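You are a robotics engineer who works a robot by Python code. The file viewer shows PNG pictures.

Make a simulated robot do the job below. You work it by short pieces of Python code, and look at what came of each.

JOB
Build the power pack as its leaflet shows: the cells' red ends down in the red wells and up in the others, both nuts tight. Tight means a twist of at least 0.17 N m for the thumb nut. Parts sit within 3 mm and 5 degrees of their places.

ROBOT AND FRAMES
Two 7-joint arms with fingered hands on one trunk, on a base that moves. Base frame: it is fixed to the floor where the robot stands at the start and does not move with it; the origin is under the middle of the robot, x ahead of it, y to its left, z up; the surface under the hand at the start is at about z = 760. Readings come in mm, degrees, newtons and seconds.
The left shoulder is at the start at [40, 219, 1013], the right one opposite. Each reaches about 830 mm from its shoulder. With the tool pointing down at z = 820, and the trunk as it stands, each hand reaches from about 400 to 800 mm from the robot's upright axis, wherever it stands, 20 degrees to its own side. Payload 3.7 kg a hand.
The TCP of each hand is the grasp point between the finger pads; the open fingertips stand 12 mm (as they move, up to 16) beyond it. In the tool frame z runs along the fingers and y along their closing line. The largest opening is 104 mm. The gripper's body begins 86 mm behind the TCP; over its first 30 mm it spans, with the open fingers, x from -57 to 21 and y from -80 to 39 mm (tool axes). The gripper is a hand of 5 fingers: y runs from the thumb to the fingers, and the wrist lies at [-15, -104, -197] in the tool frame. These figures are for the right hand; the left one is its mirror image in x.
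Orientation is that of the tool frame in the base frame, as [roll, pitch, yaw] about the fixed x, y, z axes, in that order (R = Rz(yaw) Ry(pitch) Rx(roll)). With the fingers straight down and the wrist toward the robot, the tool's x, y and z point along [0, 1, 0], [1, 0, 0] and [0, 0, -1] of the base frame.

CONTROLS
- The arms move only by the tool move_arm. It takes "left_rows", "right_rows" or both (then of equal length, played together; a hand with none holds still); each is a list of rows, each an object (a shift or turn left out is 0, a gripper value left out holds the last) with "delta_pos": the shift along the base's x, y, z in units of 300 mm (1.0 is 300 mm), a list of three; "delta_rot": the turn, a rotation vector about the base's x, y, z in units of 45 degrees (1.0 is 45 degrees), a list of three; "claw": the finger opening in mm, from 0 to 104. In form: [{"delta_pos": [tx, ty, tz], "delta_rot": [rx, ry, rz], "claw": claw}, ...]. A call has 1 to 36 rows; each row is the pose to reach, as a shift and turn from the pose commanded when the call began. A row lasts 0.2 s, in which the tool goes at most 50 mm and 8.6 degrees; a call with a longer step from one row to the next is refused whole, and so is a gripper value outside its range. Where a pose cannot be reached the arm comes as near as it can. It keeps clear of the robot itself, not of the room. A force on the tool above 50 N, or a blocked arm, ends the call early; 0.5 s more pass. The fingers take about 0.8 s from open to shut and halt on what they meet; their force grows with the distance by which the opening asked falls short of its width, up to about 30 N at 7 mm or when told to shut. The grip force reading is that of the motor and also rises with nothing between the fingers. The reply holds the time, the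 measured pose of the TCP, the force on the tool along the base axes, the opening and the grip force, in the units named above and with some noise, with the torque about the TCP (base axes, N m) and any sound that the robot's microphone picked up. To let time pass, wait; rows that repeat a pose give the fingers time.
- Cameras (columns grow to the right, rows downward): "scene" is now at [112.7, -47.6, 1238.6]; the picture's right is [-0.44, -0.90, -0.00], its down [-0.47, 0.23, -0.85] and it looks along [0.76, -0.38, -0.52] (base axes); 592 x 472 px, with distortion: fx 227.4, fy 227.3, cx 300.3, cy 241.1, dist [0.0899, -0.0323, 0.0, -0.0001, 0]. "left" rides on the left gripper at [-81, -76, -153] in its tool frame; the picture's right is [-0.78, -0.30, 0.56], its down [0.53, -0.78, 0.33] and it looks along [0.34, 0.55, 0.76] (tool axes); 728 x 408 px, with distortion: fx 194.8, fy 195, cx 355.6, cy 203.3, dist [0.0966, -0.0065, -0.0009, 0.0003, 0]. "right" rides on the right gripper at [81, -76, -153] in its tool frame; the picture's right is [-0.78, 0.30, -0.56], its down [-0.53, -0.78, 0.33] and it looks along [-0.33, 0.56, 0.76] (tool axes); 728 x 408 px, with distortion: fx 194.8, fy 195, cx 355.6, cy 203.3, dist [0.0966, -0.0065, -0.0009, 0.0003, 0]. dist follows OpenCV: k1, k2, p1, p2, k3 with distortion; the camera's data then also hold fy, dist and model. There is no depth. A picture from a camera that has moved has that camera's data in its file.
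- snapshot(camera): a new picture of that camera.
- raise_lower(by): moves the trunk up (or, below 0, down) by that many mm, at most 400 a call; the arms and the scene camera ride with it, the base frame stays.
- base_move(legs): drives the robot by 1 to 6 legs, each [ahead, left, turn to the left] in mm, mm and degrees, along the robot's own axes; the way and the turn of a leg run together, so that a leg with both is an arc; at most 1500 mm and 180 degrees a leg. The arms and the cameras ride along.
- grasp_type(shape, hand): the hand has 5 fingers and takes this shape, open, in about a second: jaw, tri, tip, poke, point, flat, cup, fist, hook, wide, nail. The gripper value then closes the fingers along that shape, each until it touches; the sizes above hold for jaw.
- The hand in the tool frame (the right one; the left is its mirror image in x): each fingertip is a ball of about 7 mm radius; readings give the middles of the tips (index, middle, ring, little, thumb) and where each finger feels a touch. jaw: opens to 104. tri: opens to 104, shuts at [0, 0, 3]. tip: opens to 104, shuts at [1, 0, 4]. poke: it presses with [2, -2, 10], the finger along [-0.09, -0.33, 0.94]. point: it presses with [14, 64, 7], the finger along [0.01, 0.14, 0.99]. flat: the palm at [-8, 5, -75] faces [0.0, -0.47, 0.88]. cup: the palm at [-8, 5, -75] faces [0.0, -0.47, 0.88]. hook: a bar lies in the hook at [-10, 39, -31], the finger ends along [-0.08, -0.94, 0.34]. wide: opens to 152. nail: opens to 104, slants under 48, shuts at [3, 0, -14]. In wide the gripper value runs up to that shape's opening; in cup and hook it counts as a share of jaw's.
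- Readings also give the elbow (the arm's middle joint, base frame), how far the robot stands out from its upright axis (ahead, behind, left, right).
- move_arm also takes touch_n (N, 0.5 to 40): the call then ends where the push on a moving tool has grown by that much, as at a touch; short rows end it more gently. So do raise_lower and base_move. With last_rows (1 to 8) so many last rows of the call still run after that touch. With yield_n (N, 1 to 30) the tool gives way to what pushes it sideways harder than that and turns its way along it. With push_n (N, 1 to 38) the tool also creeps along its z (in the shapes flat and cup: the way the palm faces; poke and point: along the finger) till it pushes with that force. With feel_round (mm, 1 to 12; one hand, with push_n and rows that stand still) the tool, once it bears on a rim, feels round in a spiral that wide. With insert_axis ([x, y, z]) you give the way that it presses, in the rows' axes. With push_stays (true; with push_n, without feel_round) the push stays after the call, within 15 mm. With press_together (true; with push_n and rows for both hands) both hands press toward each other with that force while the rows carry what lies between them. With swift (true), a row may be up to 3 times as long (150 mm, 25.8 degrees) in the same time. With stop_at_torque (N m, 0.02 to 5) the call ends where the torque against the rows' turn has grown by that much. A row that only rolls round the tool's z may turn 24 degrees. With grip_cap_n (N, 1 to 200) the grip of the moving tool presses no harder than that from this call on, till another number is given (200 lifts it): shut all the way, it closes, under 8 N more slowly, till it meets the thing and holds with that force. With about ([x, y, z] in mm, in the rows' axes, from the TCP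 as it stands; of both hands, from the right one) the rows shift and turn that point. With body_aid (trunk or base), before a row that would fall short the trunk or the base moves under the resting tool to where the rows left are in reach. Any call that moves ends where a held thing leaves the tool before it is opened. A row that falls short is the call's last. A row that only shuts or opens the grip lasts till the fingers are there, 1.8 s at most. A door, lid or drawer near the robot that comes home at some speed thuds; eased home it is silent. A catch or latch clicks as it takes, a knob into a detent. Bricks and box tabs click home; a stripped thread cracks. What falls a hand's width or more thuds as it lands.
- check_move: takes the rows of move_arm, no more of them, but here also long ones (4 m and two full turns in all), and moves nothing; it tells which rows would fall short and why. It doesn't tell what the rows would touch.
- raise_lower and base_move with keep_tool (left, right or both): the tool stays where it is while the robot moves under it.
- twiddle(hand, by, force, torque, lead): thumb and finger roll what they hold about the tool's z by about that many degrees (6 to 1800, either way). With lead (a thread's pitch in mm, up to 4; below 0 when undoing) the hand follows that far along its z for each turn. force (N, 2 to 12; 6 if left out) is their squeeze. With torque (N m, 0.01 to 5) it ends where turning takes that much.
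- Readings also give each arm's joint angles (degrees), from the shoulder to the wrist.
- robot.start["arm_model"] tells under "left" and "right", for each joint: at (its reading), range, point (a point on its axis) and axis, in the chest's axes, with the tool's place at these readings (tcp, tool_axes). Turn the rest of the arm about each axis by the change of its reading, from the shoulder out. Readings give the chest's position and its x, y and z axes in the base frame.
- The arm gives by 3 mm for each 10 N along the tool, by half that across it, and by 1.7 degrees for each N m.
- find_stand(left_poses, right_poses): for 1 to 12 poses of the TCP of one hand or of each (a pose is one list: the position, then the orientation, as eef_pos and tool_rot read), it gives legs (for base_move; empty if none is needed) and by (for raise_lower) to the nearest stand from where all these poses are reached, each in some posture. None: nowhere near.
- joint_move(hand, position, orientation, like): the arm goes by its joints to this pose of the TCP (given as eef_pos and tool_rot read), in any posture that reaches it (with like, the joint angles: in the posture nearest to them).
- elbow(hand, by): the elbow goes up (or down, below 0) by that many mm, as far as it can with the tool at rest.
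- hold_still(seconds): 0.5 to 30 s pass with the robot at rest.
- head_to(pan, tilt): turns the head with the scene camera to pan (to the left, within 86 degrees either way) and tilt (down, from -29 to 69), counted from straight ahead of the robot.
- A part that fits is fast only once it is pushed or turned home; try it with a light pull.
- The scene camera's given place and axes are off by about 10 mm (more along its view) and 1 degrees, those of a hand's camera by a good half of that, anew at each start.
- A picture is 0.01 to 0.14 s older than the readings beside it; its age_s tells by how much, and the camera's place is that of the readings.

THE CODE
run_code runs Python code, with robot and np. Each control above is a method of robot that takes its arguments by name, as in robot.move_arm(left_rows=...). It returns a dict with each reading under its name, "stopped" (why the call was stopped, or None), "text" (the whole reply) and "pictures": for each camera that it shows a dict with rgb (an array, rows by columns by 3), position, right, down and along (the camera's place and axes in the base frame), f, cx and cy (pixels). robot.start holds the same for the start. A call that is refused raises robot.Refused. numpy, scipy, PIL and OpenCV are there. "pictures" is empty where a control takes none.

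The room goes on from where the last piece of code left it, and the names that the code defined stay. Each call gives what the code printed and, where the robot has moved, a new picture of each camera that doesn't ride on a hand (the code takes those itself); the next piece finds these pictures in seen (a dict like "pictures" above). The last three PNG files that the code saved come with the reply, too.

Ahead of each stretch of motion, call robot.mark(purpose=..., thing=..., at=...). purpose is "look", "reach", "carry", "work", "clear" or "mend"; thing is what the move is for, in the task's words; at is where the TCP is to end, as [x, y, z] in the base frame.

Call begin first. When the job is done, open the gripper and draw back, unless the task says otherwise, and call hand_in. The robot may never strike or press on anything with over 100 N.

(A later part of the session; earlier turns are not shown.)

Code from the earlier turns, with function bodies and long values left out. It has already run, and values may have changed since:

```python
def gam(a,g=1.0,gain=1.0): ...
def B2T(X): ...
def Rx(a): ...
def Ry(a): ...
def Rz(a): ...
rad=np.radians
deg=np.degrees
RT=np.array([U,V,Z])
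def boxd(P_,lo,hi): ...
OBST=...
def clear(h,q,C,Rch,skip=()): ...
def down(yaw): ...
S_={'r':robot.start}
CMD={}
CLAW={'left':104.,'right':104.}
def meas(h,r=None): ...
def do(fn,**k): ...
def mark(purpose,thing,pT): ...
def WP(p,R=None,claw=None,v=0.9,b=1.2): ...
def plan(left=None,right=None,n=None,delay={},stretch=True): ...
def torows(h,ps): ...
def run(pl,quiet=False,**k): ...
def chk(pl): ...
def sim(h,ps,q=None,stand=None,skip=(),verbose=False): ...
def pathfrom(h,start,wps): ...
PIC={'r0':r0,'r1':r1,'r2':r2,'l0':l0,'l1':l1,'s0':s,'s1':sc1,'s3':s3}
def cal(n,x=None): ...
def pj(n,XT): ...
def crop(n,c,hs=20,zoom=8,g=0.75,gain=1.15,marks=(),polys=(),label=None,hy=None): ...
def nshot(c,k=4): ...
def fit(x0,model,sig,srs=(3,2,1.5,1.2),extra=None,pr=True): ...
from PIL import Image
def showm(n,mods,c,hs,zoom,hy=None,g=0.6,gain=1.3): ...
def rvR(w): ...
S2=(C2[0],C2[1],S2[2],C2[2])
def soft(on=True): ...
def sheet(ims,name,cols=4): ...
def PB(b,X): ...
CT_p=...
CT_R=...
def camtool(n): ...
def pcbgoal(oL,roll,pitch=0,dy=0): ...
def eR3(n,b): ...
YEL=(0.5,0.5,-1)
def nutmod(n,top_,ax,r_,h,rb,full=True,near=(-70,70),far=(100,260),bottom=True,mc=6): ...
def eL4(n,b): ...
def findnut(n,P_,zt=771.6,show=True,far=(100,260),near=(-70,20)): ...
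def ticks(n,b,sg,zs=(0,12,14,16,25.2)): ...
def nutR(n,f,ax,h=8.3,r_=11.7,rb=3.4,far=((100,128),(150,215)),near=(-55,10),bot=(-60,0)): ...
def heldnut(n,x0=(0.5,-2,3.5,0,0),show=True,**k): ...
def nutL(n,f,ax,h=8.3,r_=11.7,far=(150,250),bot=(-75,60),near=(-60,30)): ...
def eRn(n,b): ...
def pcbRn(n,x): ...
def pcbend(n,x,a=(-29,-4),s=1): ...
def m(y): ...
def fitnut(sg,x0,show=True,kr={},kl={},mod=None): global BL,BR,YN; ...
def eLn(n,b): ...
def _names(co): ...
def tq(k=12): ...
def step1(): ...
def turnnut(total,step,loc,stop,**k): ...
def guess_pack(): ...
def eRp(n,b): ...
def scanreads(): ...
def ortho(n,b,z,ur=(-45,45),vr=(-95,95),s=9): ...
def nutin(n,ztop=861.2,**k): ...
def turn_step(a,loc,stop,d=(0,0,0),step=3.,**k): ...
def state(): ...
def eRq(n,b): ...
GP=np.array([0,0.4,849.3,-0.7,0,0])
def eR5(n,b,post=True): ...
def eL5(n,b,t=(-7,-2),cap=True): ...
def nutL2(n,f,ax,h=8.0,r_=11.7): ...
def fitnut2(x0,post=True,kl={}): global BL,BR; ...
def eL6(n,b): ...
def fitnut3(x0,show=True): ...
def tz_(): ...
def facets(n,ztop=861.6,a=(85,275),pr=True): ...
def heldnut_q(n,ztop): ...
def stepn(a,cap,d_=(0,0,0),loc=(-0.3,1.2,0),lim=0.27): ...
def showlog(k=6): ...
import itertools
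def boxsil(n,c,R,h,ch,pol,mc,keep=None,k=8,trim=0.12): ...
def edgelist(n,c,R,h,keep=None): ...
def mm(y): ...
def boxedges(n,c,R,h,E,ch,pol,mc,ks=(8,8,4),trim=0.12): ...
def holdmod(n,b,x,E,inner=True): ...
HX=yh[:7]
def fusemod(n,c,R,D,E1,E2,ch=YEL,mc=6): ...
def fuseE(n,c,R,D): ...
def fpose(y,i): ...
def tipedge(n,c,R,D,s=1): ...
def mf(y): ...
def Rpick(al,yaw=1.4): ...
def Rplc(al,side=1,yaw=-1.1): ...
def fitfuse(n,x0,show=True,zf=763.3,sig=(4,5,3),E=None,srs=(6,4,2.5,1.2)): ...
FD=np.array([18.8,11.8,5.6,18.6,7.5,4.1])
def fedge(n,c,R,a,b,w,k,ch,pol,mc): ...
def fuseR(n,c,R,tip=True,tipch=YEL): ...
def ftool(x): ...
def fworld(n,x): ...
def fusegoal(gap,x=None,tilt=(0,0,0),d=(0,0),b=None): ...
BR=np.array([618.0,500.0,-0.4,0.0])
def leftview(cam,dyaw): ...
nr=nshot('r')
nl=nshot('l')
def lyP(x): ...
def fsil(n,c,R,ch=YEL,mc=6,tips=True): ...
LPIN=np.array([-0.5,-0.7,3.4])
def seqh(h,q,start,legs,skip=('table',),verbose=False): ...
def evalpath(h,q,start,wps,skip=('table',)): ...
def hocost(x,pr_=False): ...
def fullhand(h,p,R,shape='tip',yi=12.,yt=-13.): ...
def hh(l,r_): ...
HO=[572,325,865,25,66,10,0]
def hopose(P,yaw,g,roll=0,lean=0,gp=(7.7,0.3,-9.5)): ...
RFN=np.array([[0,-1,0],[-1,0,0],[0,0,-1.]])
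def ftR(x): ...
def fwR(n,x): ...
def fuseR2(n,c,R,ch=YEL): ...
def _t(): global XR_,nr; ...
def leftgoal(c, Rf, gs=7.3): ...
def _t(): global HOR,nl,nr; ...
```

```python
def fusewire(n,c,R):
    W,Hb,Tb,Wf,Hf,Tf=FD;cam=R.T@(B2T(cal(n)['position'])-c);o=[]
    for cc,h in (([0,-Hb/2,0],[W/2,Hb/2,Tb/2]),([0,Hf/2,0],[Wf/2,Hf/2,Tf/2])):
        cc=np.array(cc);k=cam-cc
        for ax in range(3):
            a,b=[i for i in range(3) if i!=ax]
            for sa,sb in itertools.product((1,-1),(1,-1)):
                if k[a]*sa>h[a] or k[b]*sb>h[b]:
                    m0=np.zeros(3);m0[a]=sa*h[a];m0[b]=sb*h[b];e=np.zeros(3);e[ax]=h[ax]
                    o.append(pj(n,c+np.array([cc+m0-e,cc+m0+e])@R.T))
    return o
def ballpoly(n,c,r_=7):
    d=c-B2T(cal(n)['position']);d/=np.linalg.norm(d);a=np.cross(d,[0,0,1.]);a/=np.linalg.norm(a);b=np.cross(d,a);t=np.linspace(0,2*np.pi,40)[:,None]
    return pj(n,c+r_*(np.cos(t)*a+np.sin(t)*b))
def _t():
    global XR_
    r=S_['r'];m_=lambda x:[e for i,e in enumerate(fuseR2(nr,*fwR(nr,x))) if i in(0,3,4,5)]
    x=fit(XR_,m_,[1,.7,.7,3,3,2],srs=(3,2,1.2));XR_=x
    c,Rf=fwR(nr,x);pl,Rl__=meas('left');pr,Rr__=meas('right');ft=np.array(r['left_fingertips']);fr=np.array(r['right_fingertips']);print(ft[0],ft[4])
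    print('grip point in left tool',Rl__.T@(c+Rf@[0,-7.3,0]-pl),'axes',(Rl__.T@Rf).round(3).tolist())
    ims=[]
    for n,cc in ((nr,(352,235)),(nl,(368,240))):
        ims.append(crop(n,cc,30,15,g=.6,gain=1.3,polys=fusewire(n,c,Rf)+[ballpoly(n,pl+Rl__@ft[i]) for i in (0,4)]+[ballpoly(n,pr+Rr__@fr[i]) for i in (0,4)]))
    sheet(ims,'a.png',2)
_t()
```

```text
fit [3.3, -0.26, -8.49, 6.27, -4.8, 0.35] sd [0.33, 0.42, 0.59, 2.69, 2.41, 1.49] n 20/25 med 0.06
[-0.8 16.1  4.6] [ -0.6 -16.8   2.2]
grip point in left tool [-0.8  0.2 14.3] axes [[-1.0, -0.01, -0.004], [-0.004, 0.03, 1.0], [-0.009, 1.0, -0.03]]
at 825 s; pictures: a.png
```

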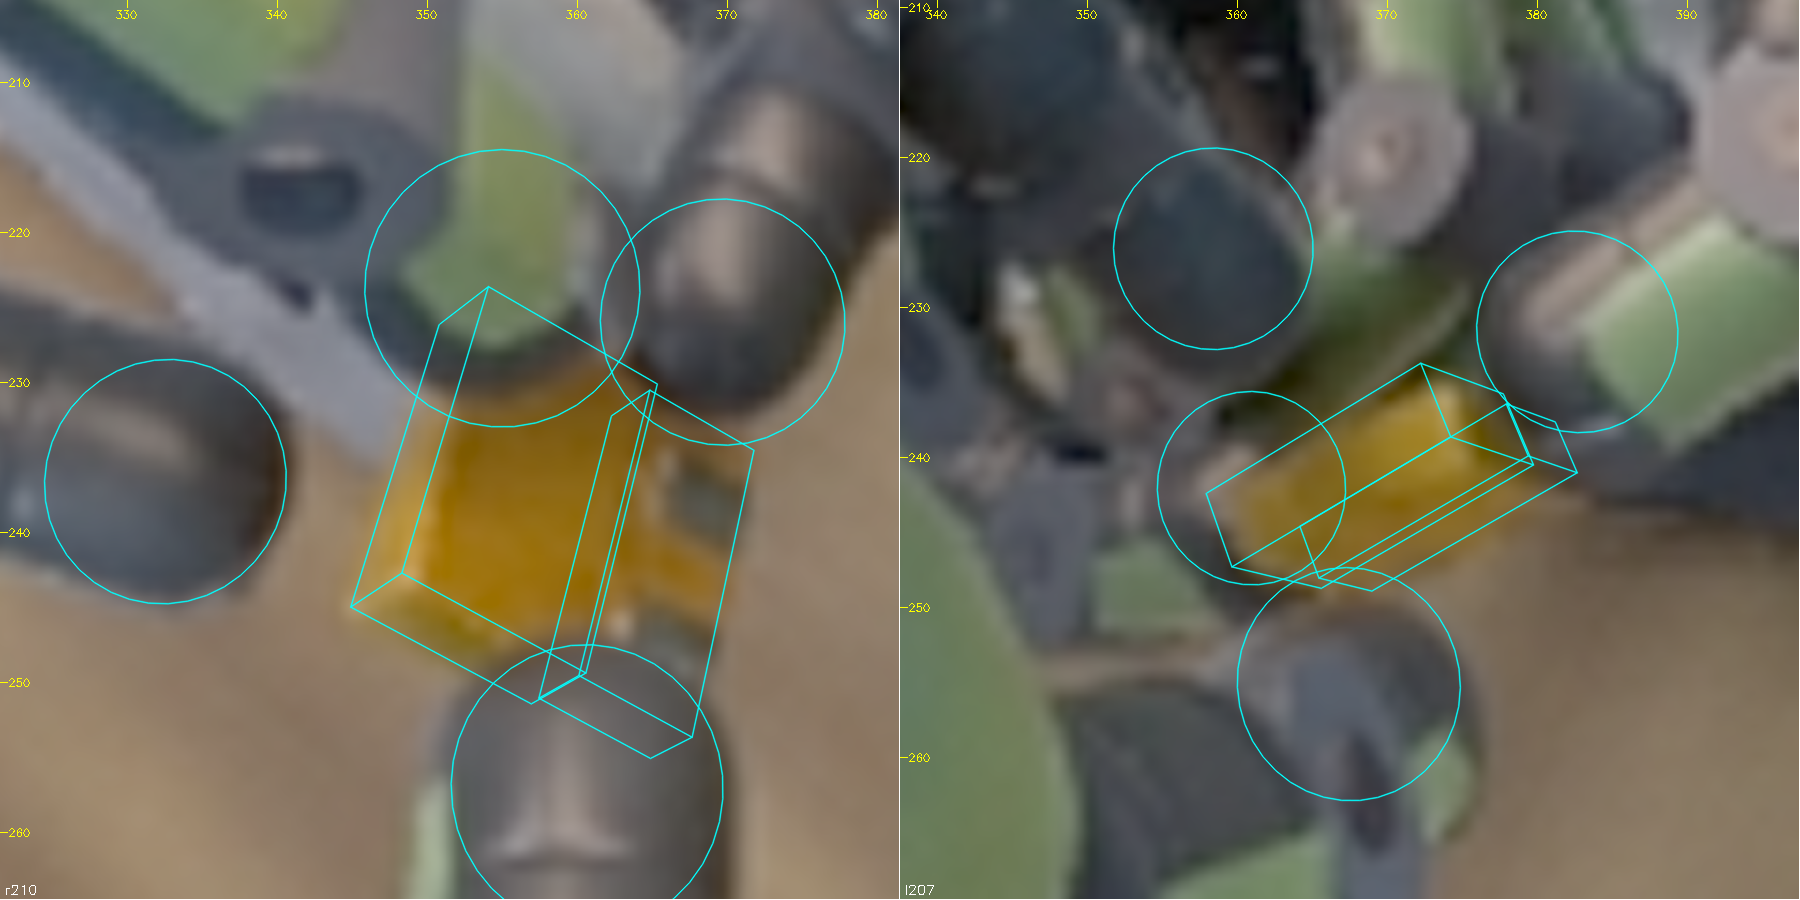

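```python
def lstate():
    r=S_['r'];p_,R_=meas('left');ft=np.array(r['left_fingertips']);F=RT@np.array(r['left_force']);T=RT@np.array(r['left_ft_torque'])
    print('L t',r['time_s'],'p',p_,'w',r['left_width'],'g',r['left_grasp_force'],'F(world)',F.round(1),'T',np.round(T,3).tolist(),'I',ft[0],'T',ft[4],r.get('left_touch'),r['stopped'] or '')
def _t():
    global nr,nl
    p,R=CMD['left'];g=p+R@[-0.3,1.1,10.9];mark('reach','fuse',g)
    r=run({'left':[(p+(g-p)*.55,R,14.),(g,R,11.)]},quiet=True,grip_cap_n=6);lstate()
    if r['stopped']: return
    r=do('move_arm',left_rows=[{'claw':0.}],grip_cap_n=6);CLAW['left']=0.;lstate();state()
    nr=nshot('r',2);nl=nshot('l',2)
    sheet([crop(nr,(355,235),30,15),crop(nl,(368,240),30,15)],'a.png',2)
_t()
```

```text
L t 825.6 p [573.7 325.8 867.9] w 9.5 g 0.0 F(world) [ 0.6  0.4 -0.1] T [0.022, -0.001, -0.01] I [-1.4 11.6  5.2] T [ -0.4 -13.9   3. ] None 
L t 826.7 p [573.9 325.7 867.9] w 0.7 g 5.9 F(world) [ 0.1 -1.3  1.2] T [-0.018, -0.008, 0.0] I [-0.9  6.3  5.1] T [ 0.  -9.6  2.9] [[-0.6, 2.4, 4.7], None, None, None, [-0.8, -5.7, 2.8]] 
yaw 30.4 p [570.4 329.  850.3] w 14.4 g 5.2 F [-0.2 -0.4  1. ] T -0.01 0.00 [0.004] I [  3.3  12.8 -14.5] M [ -8.5  -2.8 -57.5] T [  3.5 -15.8 -15. ] [[1.2, 8.8, -9.9], None, None, None, [1.8, -9.4, -10.0]]
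at 827 s; pictures: scene, a.png
```

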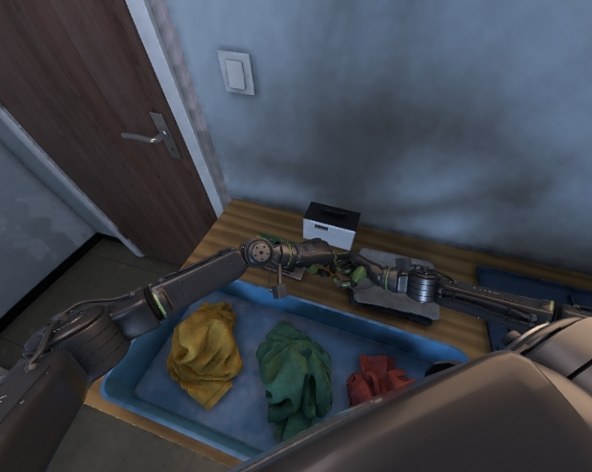

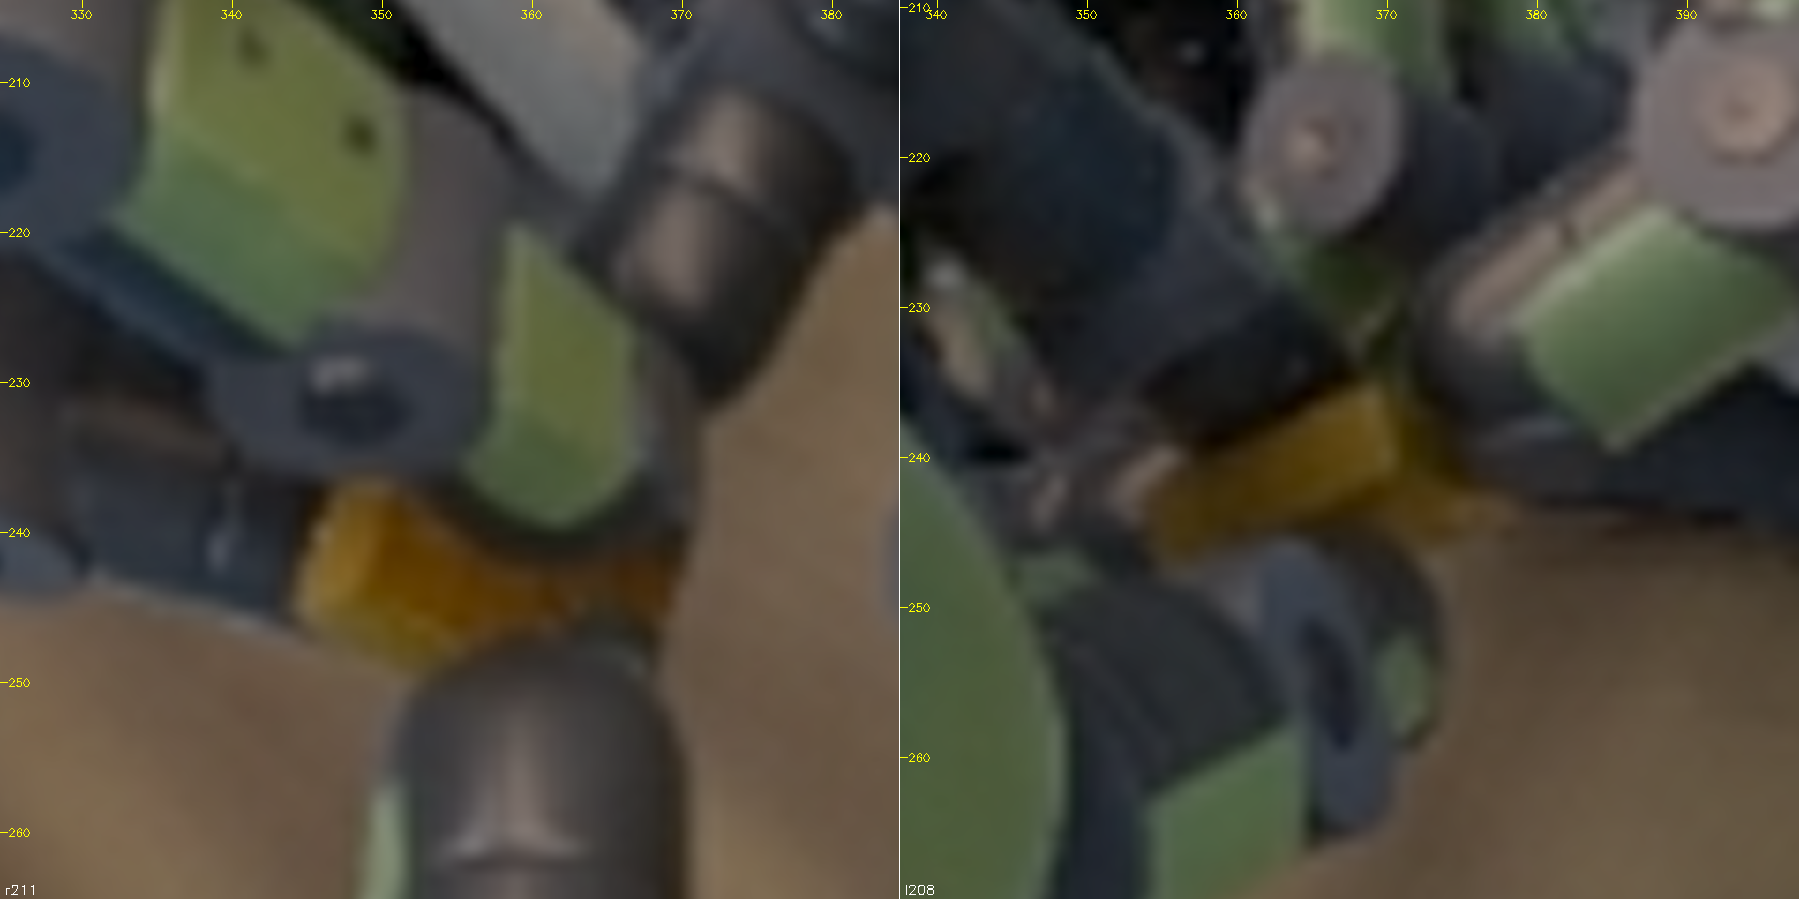

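```python
def _t():
    global nr,nl
    r=do('move_arm',right_rows=[{'claw':32.}]);CLAW['right']=32.;lstate();state()
    nr=nshot('r',4);nl=nshot('l',4)
    sheet([crop(nr,(355,235),30,15,g=.6,gain=1.3),crop(nl,(368,240),30,15,g=.6,gain=1.3)],'a.png',2)
    Image.fromarray(gam(np.asarray(PIC[nl]['rgb'],np.float32),.75,1.15).astype(np.uint8)).resize((1456,816),Image.LANCZOS).save('b.png')
_t()
```

```text
L t 828.0 p [573.7 325.9 868. ] w 0.7 g 5.6 F(world) [ 0.3 -0.4  0.2] T [-0.004, 0.031, -0.01] I [-0.9  6.3  5.1] T [ 0.  -9.6  2.9] [[0.0, 1.8, 3.9], None, None, None, [-0.2, -4.1, 3.4]] 
yaw 30.4 p [570.7 328.7 850.2] w 32.0 g 0.1 F [ 0.4 -0.3 -0. ] T -0.02 -0.01 [0.022] I [  2.7  22.6 -14. ] M [ -9.   -4.2 -48.3] T [  2.  -24.4 -14.7] None
at 828 s; pictures: scene, a.png, b.png
```

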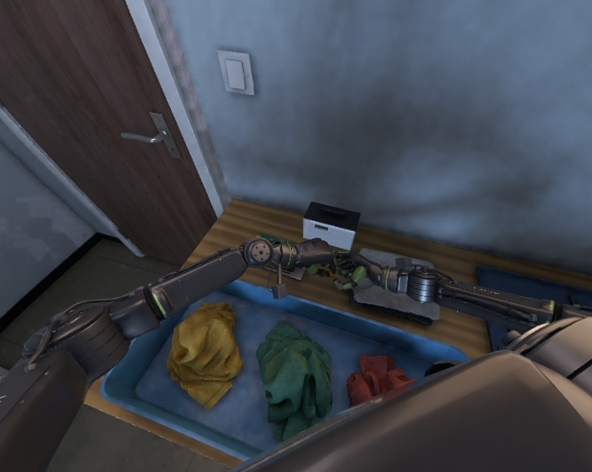

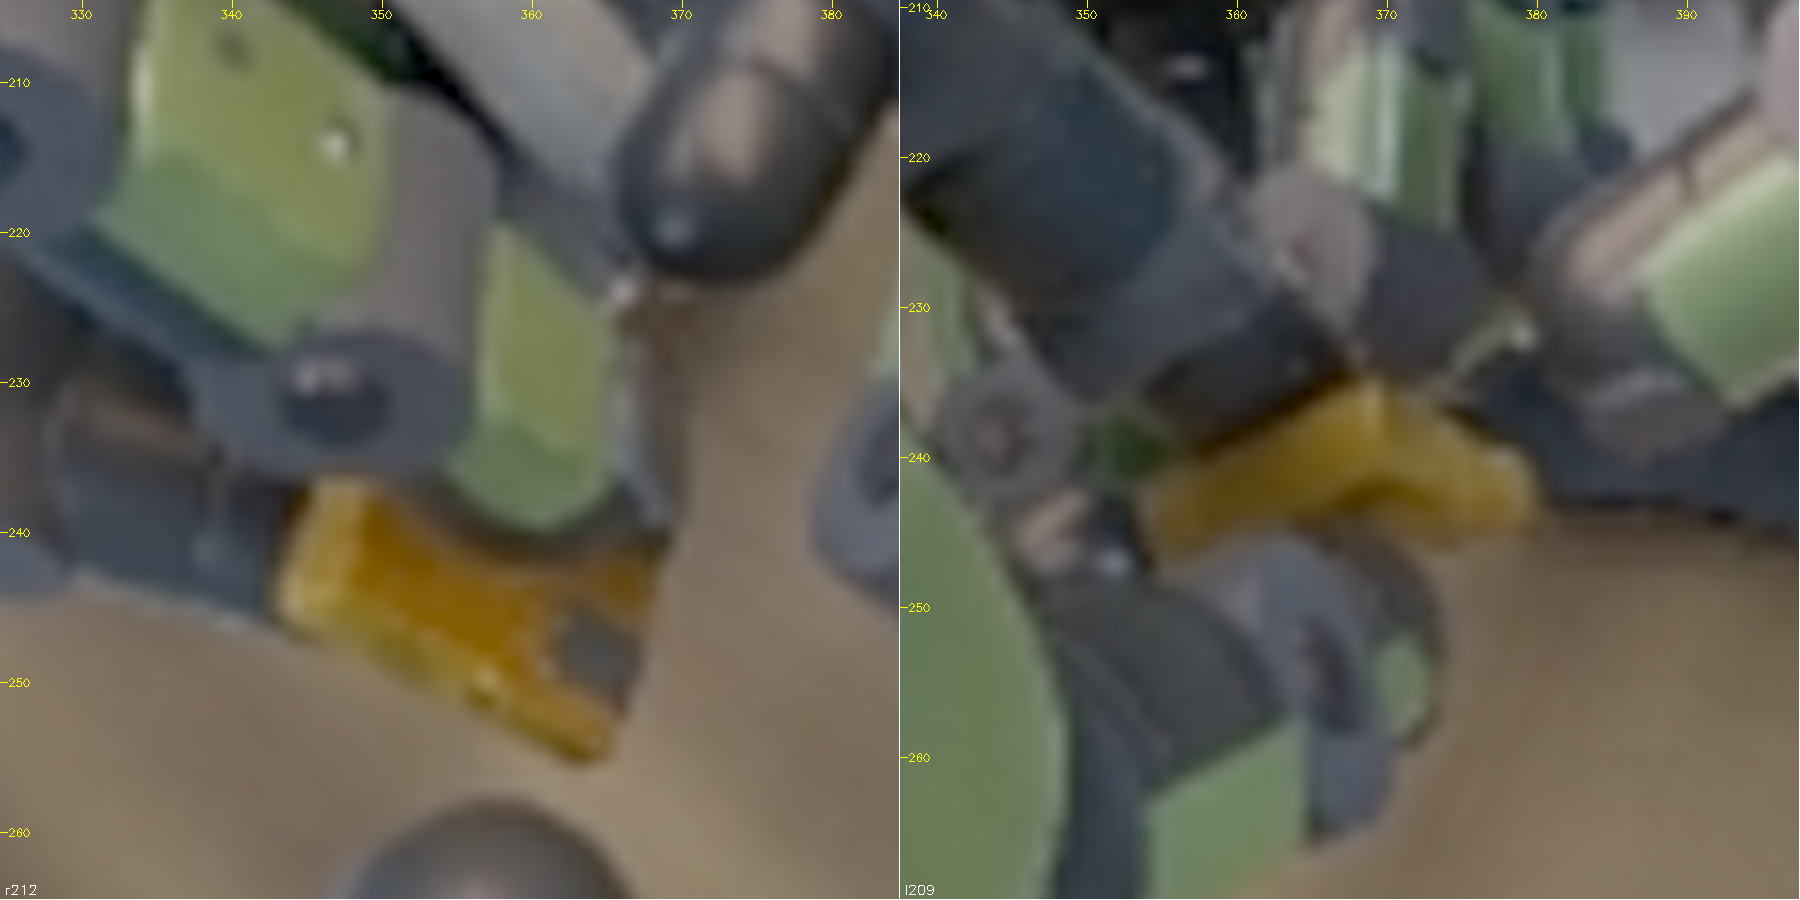

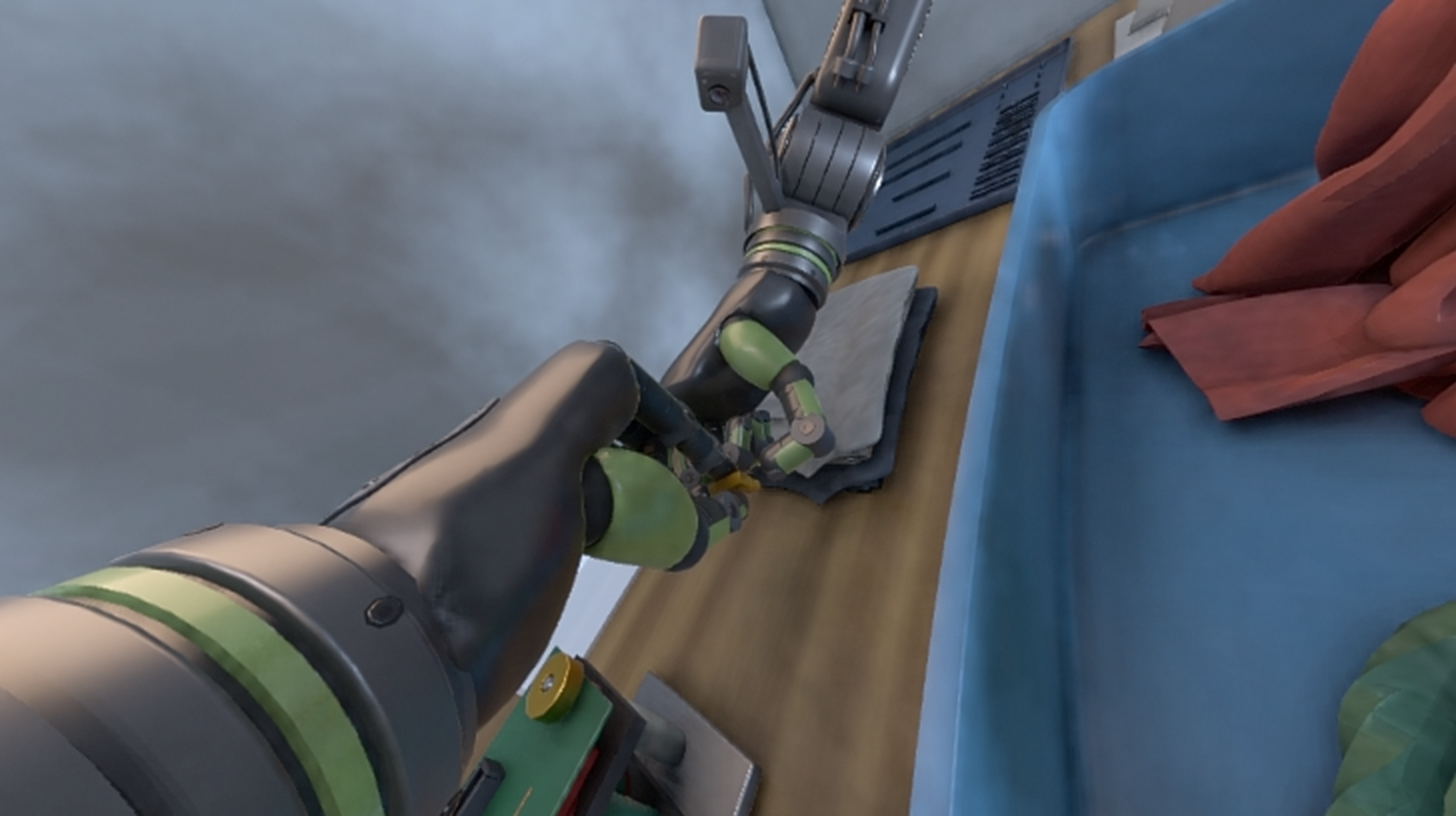

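```python
RFL=np.array([[-1,0,0],[0,0,1],[0,1,0.]])
def ftL(x): return np.array(x[:3]),rvR(x[3:6])@RFL
def fwL(n,x):
    p_,R_=meas('left',PIC[n]['read']);c,Rf=ftL(x);return p_+R_@c,R_@Rf
def _t():
    global XL_
    W,Hb,Tb,Wf,Hf,Tf=FD;w=W/2;t=Tb/2
    def m_(x):
        c,R=fwL(nr,x);c=c+x[6:9];n=nr
        o=[fedge(n,c,R,[3,-Hb,-t],[w-1,-Hb,-t],[0,-1,-1],6,YEL,1,6),fedge(n,c,R,[w,-Hb+1.2,-t],[w,-1,-t],[1,0,-1],9,YEL,1,4),fedge(n,c,R,[Wf/2,1.5,-Tf/2],[Wf/2,Hf-1,-Tf/2],[1,0,-1],5,YEL,1,4),
           fedge(n,c,R,[7.2,Hf,Tf/2],[8.7,Hf,Tf/2],[0,1,1],3,YEL,1,4),fedge(n,c,R,[-1.2,Hf,Tf/2],[1.2,Hf,Tf/2],[0,1,1],4,YEL,1,4)]
        c,R=fwL(nl,x);c=c+x[9:12];n=nl
        o+=[fedge(n,c,R,[-w+3,-Hb,t],[w-1.2,-Hb,t],[0,-1,1],10,YEL,1,6),fedge(n,c,R,[w,-Hb+1.5,t],[w,-1,t],[1,0,1],6,YEL,1,6),fedge(n,c,R,[Wf/2,2,Tf/2],[Wf/2,Hf-1,Tf/2],[1,0,1],4,YEL,1,6),
            fedge(n,c,R,[Wf/2,Hf,-Tf/2+.7],[Wf/2,Hf,Tf/2-.7],[1,1,0],4,YEL,1,5),fedge(n,c,R,[-w,-Hb,-t+1],[-w,-Hb,t-1],[-1,-1,0],4,YEL,1,6)]
        return o
    x=fit([-0.5,-1.2,10.7,3,0,2]+[0]*6,m_,[2,1,2,5,5,5]+[1]*3+[1.2]*3,srs=(4,3,2,1.2));XL_=x[:6]
    sheet([showm(nr,m_(x),(355,243),20,22),showm(nl,m_(x),(368,240),20,22)],'a.png',2)
_t()
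HOLDC=PB(BR,[HX[0],HX[1],13.8+HX[4]]);print(HOLDC)
def camview(p,R,X):
    pc=p+R@CT_p;Rc_m=R@CT_R;d=Rc_m.T@(X-pc);return pc,d
def viewcost(x,pr_=False):
    p=x[:3];R=rvR([x[4],x[5],0])@down(x[3]);pc,d=camview(p,R,HOLDC)
    if d[2]<40: return 1e3
    uv=np.array([355.6,203.3])+194.8*d[:2]/d[2]*(1+0.0966*(d[0]**2+d[1]**2)/d[2]**2);d2=camview(p,R,HOLDC+[1,0,0])[1];sc_=194.8*np.linalg.norm(d2[:2]/d2[2]-d[:2]/d[2])
    e=pc-HOLDC;az=deg(np.arctan2(e[0],-e[1]));el=deg(np.arctan2(e[2],np.hypot(e[0],e[1])))
    N,Pp,rr=fullhand('right',p,R,'nail',23,-24);ob=min((boxd(Pp,*OBST[k])-rr).min() for k in('cover','handle','pack','shirt','bin','table','wall'))
    dl=min(hh(fullhand('left',HOLDC+[0,0,z],down(0)),(N,Pp,rr))[0] for z in (15,45))
    a=evalpath('right',S_['r']['right_joint angles'],CMD['right'],[WP(p,R)],('table',));C=np.array([S2[0],S2[1],S2[3]],float);Rch=Rz(rad(S2[2]));cs=np.array([clear('right',q,C,Rch,('table',))[0] for q in a['qs']])
    cost=-10*min(sc_,1.8)+0.5*max(0,abs(az)-3)+0.15*max(0,el-25)+0.5*max(0,15-el)+0.2*(max(0,uv[0]-320)+max(0,60-uv[0])+max(0,45-uv[1])+max(0,uv[1]-370))+0.5*max(0,30-ob)+0.5*max(0,35-dl)
    cost+=0.3*a['n']+0.3*max(0,30-cs[-1])+0.5*max(0,cs[0]-cs.min())+0.5*max(0,10-a['m'])+a['er']+0.2*np.maximum(0,a['dq']-16).sum()
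    if pr_: print('  cam',pc,'uv',uv.round(),'scale %.2f az %.0f el %.0f ob %.0f dl %.0f'%(sc_,az,el,ob,dl),'n',a['n'],'clr',cs.round().tolist(),'m %.0f'%a['m'],np.round(a['q']).astype(int).tolist(),'dq %.0f'%a['dq'].max())
    return cost
def _t():
    rng=np.random.default_rng(0);soft(False)
    for x in ([700,330,900,45,20,0],[700,380,950,90,50,0],[690,300,850,20,20,0]):
        x=np.array(x,float);cb=viewcost(x);s=1
        for i in range(350):
            y=x+rng.normal(size=6)*[15,15,15,8,8,8]*s*(rng.random(6)<.5);c=viewcost(y)
            if c<cb: x,cb=y,c;s=min(2,s*1.3)
            else: s=max(.25,s*.96)
        print(round(cb,1),np.round(x).tolist());viewcost(x,True)
_t()
```

```text
fit [-2.41, -2.66, 10.03, 1.08, 0.63, 5.87, -0.56, 0.5, 0.36, -0.98, 0.44, -1.17] sd [0.81, 0.73, 0.89, 1.47, 1.1, 2.39, 0.77, 0.87, 0.89, 0.96, 0.88, 0.94] n 53/55 med 0.13
[628.1 472.2 857.6]
-13.8 [741.0, 281.0, 900.0, 13.0, 42.0, -11.0]
  cam [ 628.4  238.2 1028.5] uv [ 62. 315.] scale 1.84 az 0 el 36 ob 38 dl 117 n 8 clr [6.0, 10.0, 16.0, 21.0, 26.0, 29.0, 30.0, 30.0] m 31 [-19, 67, -10, 113, -15, -25, 123] dq 7
-12.9 [744.0, 444.0, 928.0, 71.0, 52.0, -7.0]
  cam [635.4 312.9 973.7] uv [153. 286.] scale 1.82 az 3 el 36 ob 30 dl 68 n 11 clr [4.0, 4.0, 4.0, 6.0, 9.0, 15.0, 25.0, 38.0, 45.0, 40.0, 39.0] m 38 [16, 43, -21, 83, -40, 25, 94] dq 6
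-13.4 [700.0, 229.0, 833.0, 27.0, 18.0, 5.0]
  cam [613.7 218.9 986.5] uv [60. 47.] scale 1.67 az -3 el 27 ob 31 dl 131 n 9 clr [11.0, 28.0, 54.0, 60.0, 65.0, 69.0, 72.0, 74.0, 74.0] m 33 [24, 85, -65, 110, 12, -20, 98] dq 16
at 828 s; pictures: a.png
```

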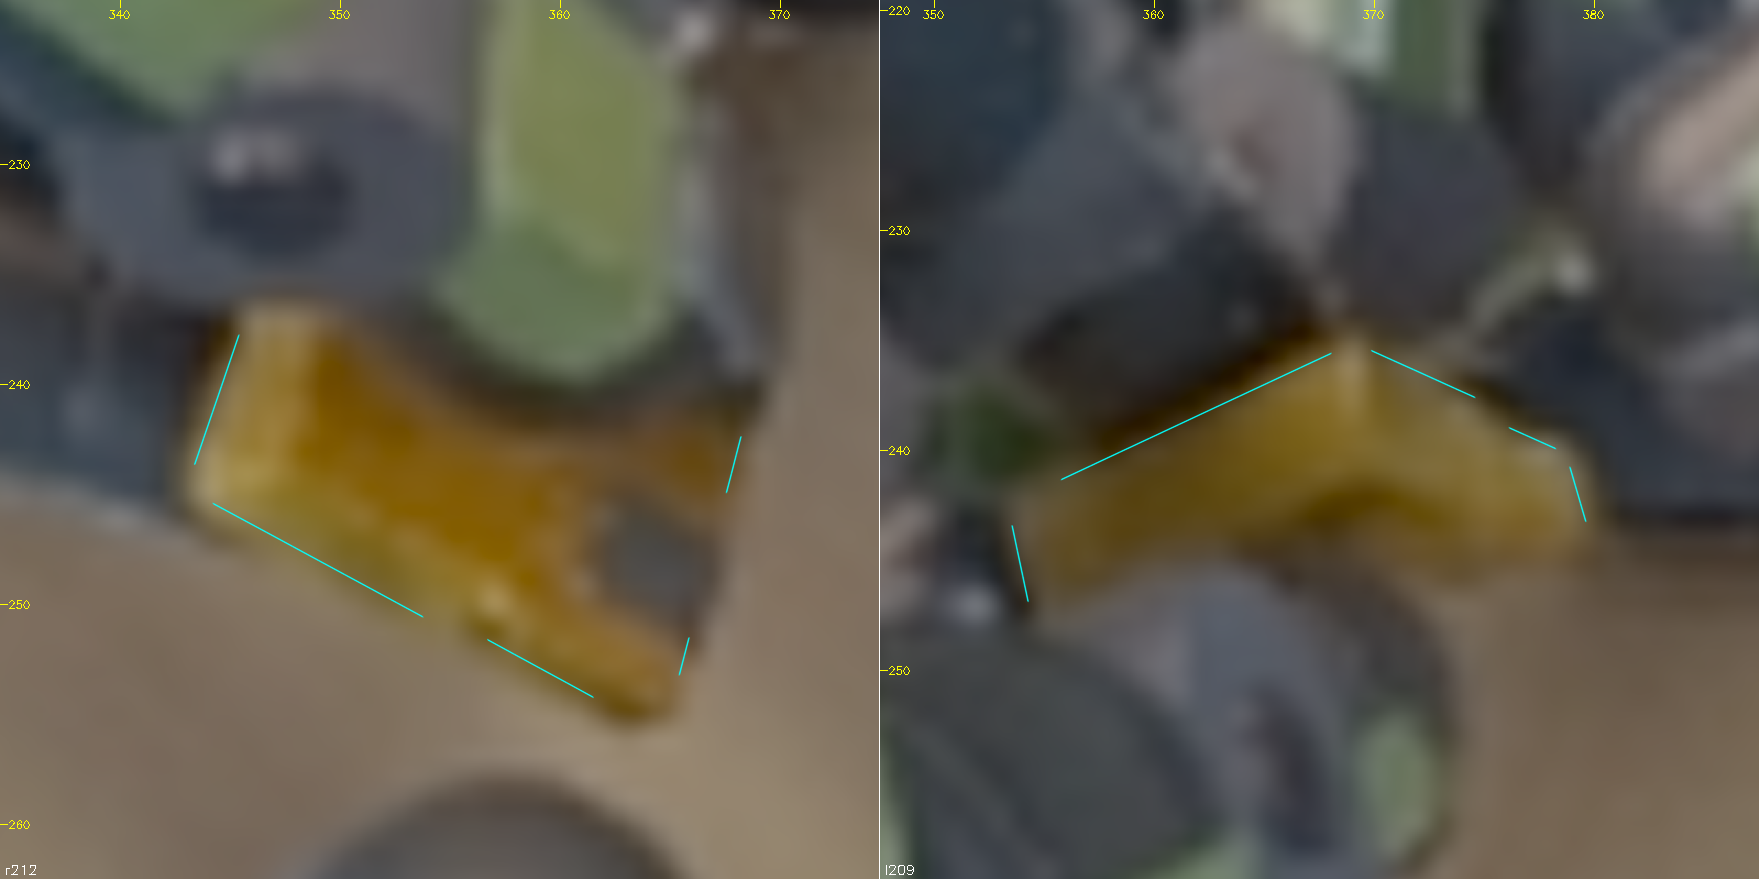

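```python
HYAW=BR[2]+GP[3];print(HYAW)
def fgoalL(gap,th=12,ph=0,du=0,dv=0,x=None,H0=None,yaw=None):
    c,Rf=ftL(XL_ if x is None else x);H0=HOLDC if H0 is None else H0
    Rw=Rz(rad(HYAW if yaw is None else yaw))@Rx(rad(ph))@Ry(rad(-th))@np.array([[0,0,1],[-1,0,0],[0,-1,0.]])
    sh=H0+[du,dv,gap]-Rw@[0,FD[4],-FD[5]/2];R_=Rw@Rf.T;return sh-R_@c,R_
def lpath(gap=6):
    p,R=CMD['left'];g,Rg__=fgoalL(gap)
    return [WP(p-R[:,2]*32,None,v=.5,b=.6),WP(g+[-4,-12,22],Rg__,b=.5),WP(g,Rg__,v=.4)]
def viewcost2(y,pr_=False):
    x=y[:6];p=x[:3];R=rvR([x[4],x[5],0])@down(x[3]);pc,d=camview(p,R,HOLDC)
    if d[2]<40: return 1e3
    uv=np.array([355.6,203.3])+194.8*d[:2]/d[2]*(1+0.0966*(d[0]**2+d[1]**2)/d[2]**2)
    e=pc-HOLDC;az=deg(np.arctan2(e[0],-e[1]));el=deg(np.arctan2(e[2],np.hypot(e[0],e[1])))
    wps=[WP(y[6:9],rvR([y[10],y[11],0])@down(y[9])),WP(p,R)];ps=pathfrom('right',CMD['right'],wps)
    ob=1e9;dl=1e9
    for i,(pp_,RR_,_) in enumerate(ps):
        if i%2 and i<len(ps)-1: continue
        Hh=fullhand('right',pp_,RR_,'nail',23,-24);ob=min(ob,min((boxd(Hh[1],*OBST[k])-Hh[2]).min() for k in('cover','handle','pack','shirt','bin','wall')))
        if i>=2: dl=min(dl,hh(LH_[min(i+2,len(LH_)-1)],Hh)[0])
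    a=evalpath('right',S_['r']['right_joint angles'],CMD['right'],wps,('table',));C=np.array([S2[0],S2[1],S2[3]],float);Rch=Rz(rad(S2[2]));cs=np.array([clear('right',q,C,Rch,('table',))[0] for q in a['qs']])
    cost=0.08*np.linalg.norm(e)+0.5*max(0,abs(az)-4)+0.2*max(0,el-25)+0.5*max(0,15-el)+0.2*(max(0,uv[0]-300)+max(0,110-uv[0])+max(0,70-uv[1])+max(0,uv[1]-340))+0.5*max(0,28-ob)+0.5*max(0,35-dl)
    cost+=0.5*a['n']+0.4*np.maximum(0,np.minimum(35,6+8*np.arange(len(cs)))-cs).max()+0.5*max(0,10-a['m'])+a['er']+0.2*np.maximum(0,a['dq']-16).sum()
    if pr_: print('  cam',pc,'uv',uv.round(),'d %.0f az %.0f el %.0f ob %.0f dl %.0f'%(np.linalg.norm(e),az,el,ob,dl),'n',a['n'],'clr',cs.round().tolist(),'m %.0f'%a['m'],np.round(a['q']).astype(int).tolist(),'dq %.0f'%a['dq'].max());return wps
    return cost
def _t():
    global LH_,VW
    ps=pathfrom('left',CMD['left'],lpath());sim('left',ps,None,S2,('table','pack'));LH_=[fullhand('left',a[0],a[1],yi=6,yt=-10) for a in ps]
    rng=np.random.default_rng(0);soft(False);VW=[]
    for x in ([744,444,928,71,52,-7,660,300,880,35,35,5],[730,350,920,45,35,0,650,280,870,30,30,5]):
        x=np.array(x,float);cb=viewcost2(x);s=1
        for i in range(330):
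            y=x+rng.normal(size=12)*([15,15,15,8,8,8]*2)*s*(rng.random(12)<.35);c=viewcost2(y)
            if c<cb: x,cb=y,c;s=min(2,s*1.3)
            else: s=max(.25,s*.96)
        print(round(cb,1),np.round(x).tolist());viewcost2(x,True);VW.append(x)
_t()
```

```text
-1.1
 sim left 11 rows: clr 61 bin14 @0 lim 28@9 err 0.2 dq 24 end [55, 5, -78, 84, 20, -55, 49] phi 60
21.3 [723.0, 488.0, 921.0, 78.0, 55.0, -7.0, 671.0, 325.0, 877.0, 36.0, 40.0, 11.0]
  cam [620.  348.4 950.1] uv [176. 305.] d 155 az -4 el 37 ob 29 dl 51 n 13 clr [9.0, 23.0, 42.0, 58.0, 51.0, 49.0, 46.0, 36.0, 37.0, 46.0, 43.0, 38.0, 36.0] m 35 [18, 34, -20, 79, -44, 30, 86] dq 8
25.8 [732.0, 363.0, 897.0, 47.0, 40.0, -6.0, 647.0, 290.0, 883.0, 28.0, 47.0, 12.0]
  cam [613.9 276.  995.4] uv [183. 230.] d 240 az -4 el 35 ob 28 dl 80 n 9 clr [7.0, 16.0, 26.0, 33.0, 37.0, 39.0, 43.0, 46.0, 48.0] m 32 [7, 64, -32, 101, -27, -3, 109] dq 10
at 828 s; pictures: none, as the robot has not moved
```

```python
def _t():
    global PLH
    wps=viewcost2(VW[0],True);PLH=plan(left=lpath(6),right=wps,delay={'right':3},stretch=False)
    o=[]
    for a,b in zip(PLH['left'],PLH['right']):
        L_h=fullhand('left',a[0],a[1],yi=6,yt=-10);fz=a[0]+np.array([[x,-2.5,z] for x in(-9,-2,4) for z in(2,9,15)])@a[1].T
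        L_h=(L_h[0]+['fuse']*9,np.r_[L_h[1],fz],np.r_[L_h[2],[3.5]*9]);o.append(hh(L_h,fullhand('right',b[0],b[1],'nail',23,-24)))
        print(a[0],'fuse low %.1f'%(fz[:,2].min()-3),b[0],o[-1])
    sim('left',PLH['left'],None,S2,('table','pack'));sim('right',PLH['right'],None,S2,('table',));chk(PLH)
_t()
```

```text
cam [620.  348.4 950.1] uv [176. 305.] d 155 az -4 el 37 ob 29 dl 51 n 13 clr [9.0, 23.0, 42.0, 58.0, 51.0, 49.0, 46.0, 36.0, 37.0, 46.0, 43.0, 38.0, 36.0] m 35 [18, 34, -20, 79, -44, 30, 86] dq 8
[570.4 329.7 878.2] fuse low 860.3 [570.  328.  852.1] (6.5, 'fuse', 'ttip')
[569.8 345.4 896.7] fuse low 878.8 [570.  328.  852.1] (23.0, 'fuse', 'itip')
[576.9 360.8 897.8] fuse low 879.8 [570.  328.  852.1] (28.8, 'fuse', 'itip')
[584.2 376.4 898.7] fuse low 880.5 [576.7 327.8 853.8] (37.2, 'fuse', 'itip')
[591.5 392.  899.6] fuse low 881.4 [594.3 327.3 858.1] (51.7, 'fuse', 'itip')
[598.7 407.5 900.5] fuse low 882.2 [619.  326.6 864.2] (71.3, 'fuse', 'itip')
[606.  423.1 901.4] fuse low 883.0 [643.8 326.2 870.4] (89.6, 'idip', 'itip')
[613.3 438.6 902.3] fuse low 883.9 [665.2 333.2 877.1] (100.4, 'idip', 'itip')
[620.4 454.  903.2] fuse low 884.8 [678.9 350.6 883.8] (94.1, 'cam', 'cam')
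[626.7 469.4 891.5] fuse low 873.2 [686.5 373.5 890.1] (80.6, 'cam', 'cam')
[628.6 475.  881.7] fuse low 863.4 [693.9 396.5 896.3] (73.0, 'cam', 'cam')
[628.6 475.  881.7] fuse low 863.4 [701.3 419.6 902.5] (63.1, 'ipro', 'itip')
[628.6 475.  881.7] fuse low 863.4 [708.7 442.6 908.8] (56.1, 'ipro', 'itip')
[628.6 475.  881.7] fuse low 863.4 [716.1 465.5 915. ] (51.7, 'ipro', 'ttip')
[628.6 475.  881.7] fuse low 863.4 [721.3 481.8 919.4] (51.8, 'ipro', 'ttip')
[628.6 475.  881.7] fuse low 863.4 [723.3 488.1 921.1] (50.7, 'ipro', 'tmet')
 sim left 16 rows: clr 61 bin14 @0 lim 28@9 err 0.2 dq 24 end [55, 5, -78, 84, 20, -55, 49] phi 60
 sim right 16 rows: clr 4 leaf5 @0 lim 35@6 err 0.1 dq 8 end [18, 34, -20, 79, -44, 30, 86] phi 47
16 rows; every row is in reach
at 828 s; pictures: scene
```

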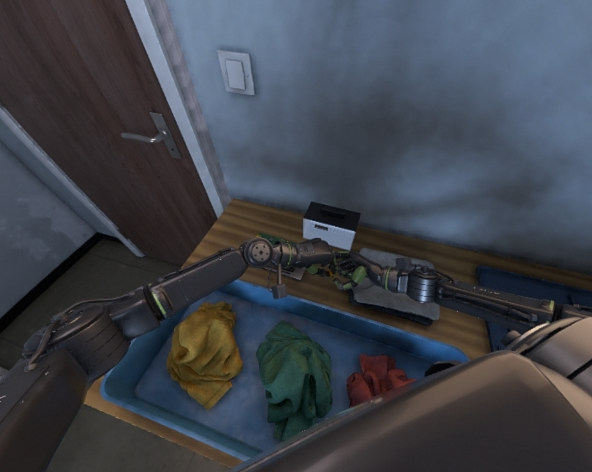

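```python
def _t():
    global nr,nl
    mark('carry','fuse',PLH['left'][-1][0])
    run(PLH,grip_cap_n=9);lstate()
    nr=nshot('r',4);nl=nshot('l',4)
    sheet([crop(nr,pj(nr,HOLDC+[0,0,8])[0],45,10,g=.6,gain=1.3),crop(nl,pj(nl,HOLDC+[0,0,8])[0],30,15,g=.6,gain=1.3)],'a.png',2)
    Image.fromarray(gam(np.asarray(PIC[nr]['rgb'],np.float32),.75,1.15).astype(np.uint8)).resize((1456,816),Image.LANCZOS).save('b.png')
_t()
```

```text
t 831.7 chest [ 145.9  263.3 1220.7] hd 39.9 ['left_touch: [[-0.5, 2.0, 4.3], -, -, -, [-0.1, -4.6, 2.7]]', "left joints allow a turn about the tool's z of: [40.0, -60.0]", "right joints allow a turn about the tool's z of: [220.0, -250.0]"]
  left [628.8 476.  880.9] err [ 0.2  1.  -0.8] [0.3 0.2 0.2] F [ 0.5 -0.2 -0.7] w 0.0 g 8.9 | q [55, 6, -78, 84, 20, -55, 50] phi 61 clr 64 pack15
  right [723.5 489.6 920.6] err [ 0.2  1.6 -0.5] [ 0.1  0.  -0.3] F [-0.  -0.1 -0.3] w 32.1 g 0.1 | q [18, 34, -20, 80, -44, 29, 86] phi 47 clr 35 bin5
L t 831.7 p [628.8 476.  880.9] w 0.0 g 8.9 F(world) [ 0.5 -0.2 -0.7] T [-0.005, -0.013, 0.01] I [-0.9  6.3  5.1] T [ 0.  -9.6  2.9] [[-0.5, 2.0, 4.3], None, None, None, [-0.1, -4.6, 2.7]]
at 832 s; pictures: scene, a.png, b.png
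```

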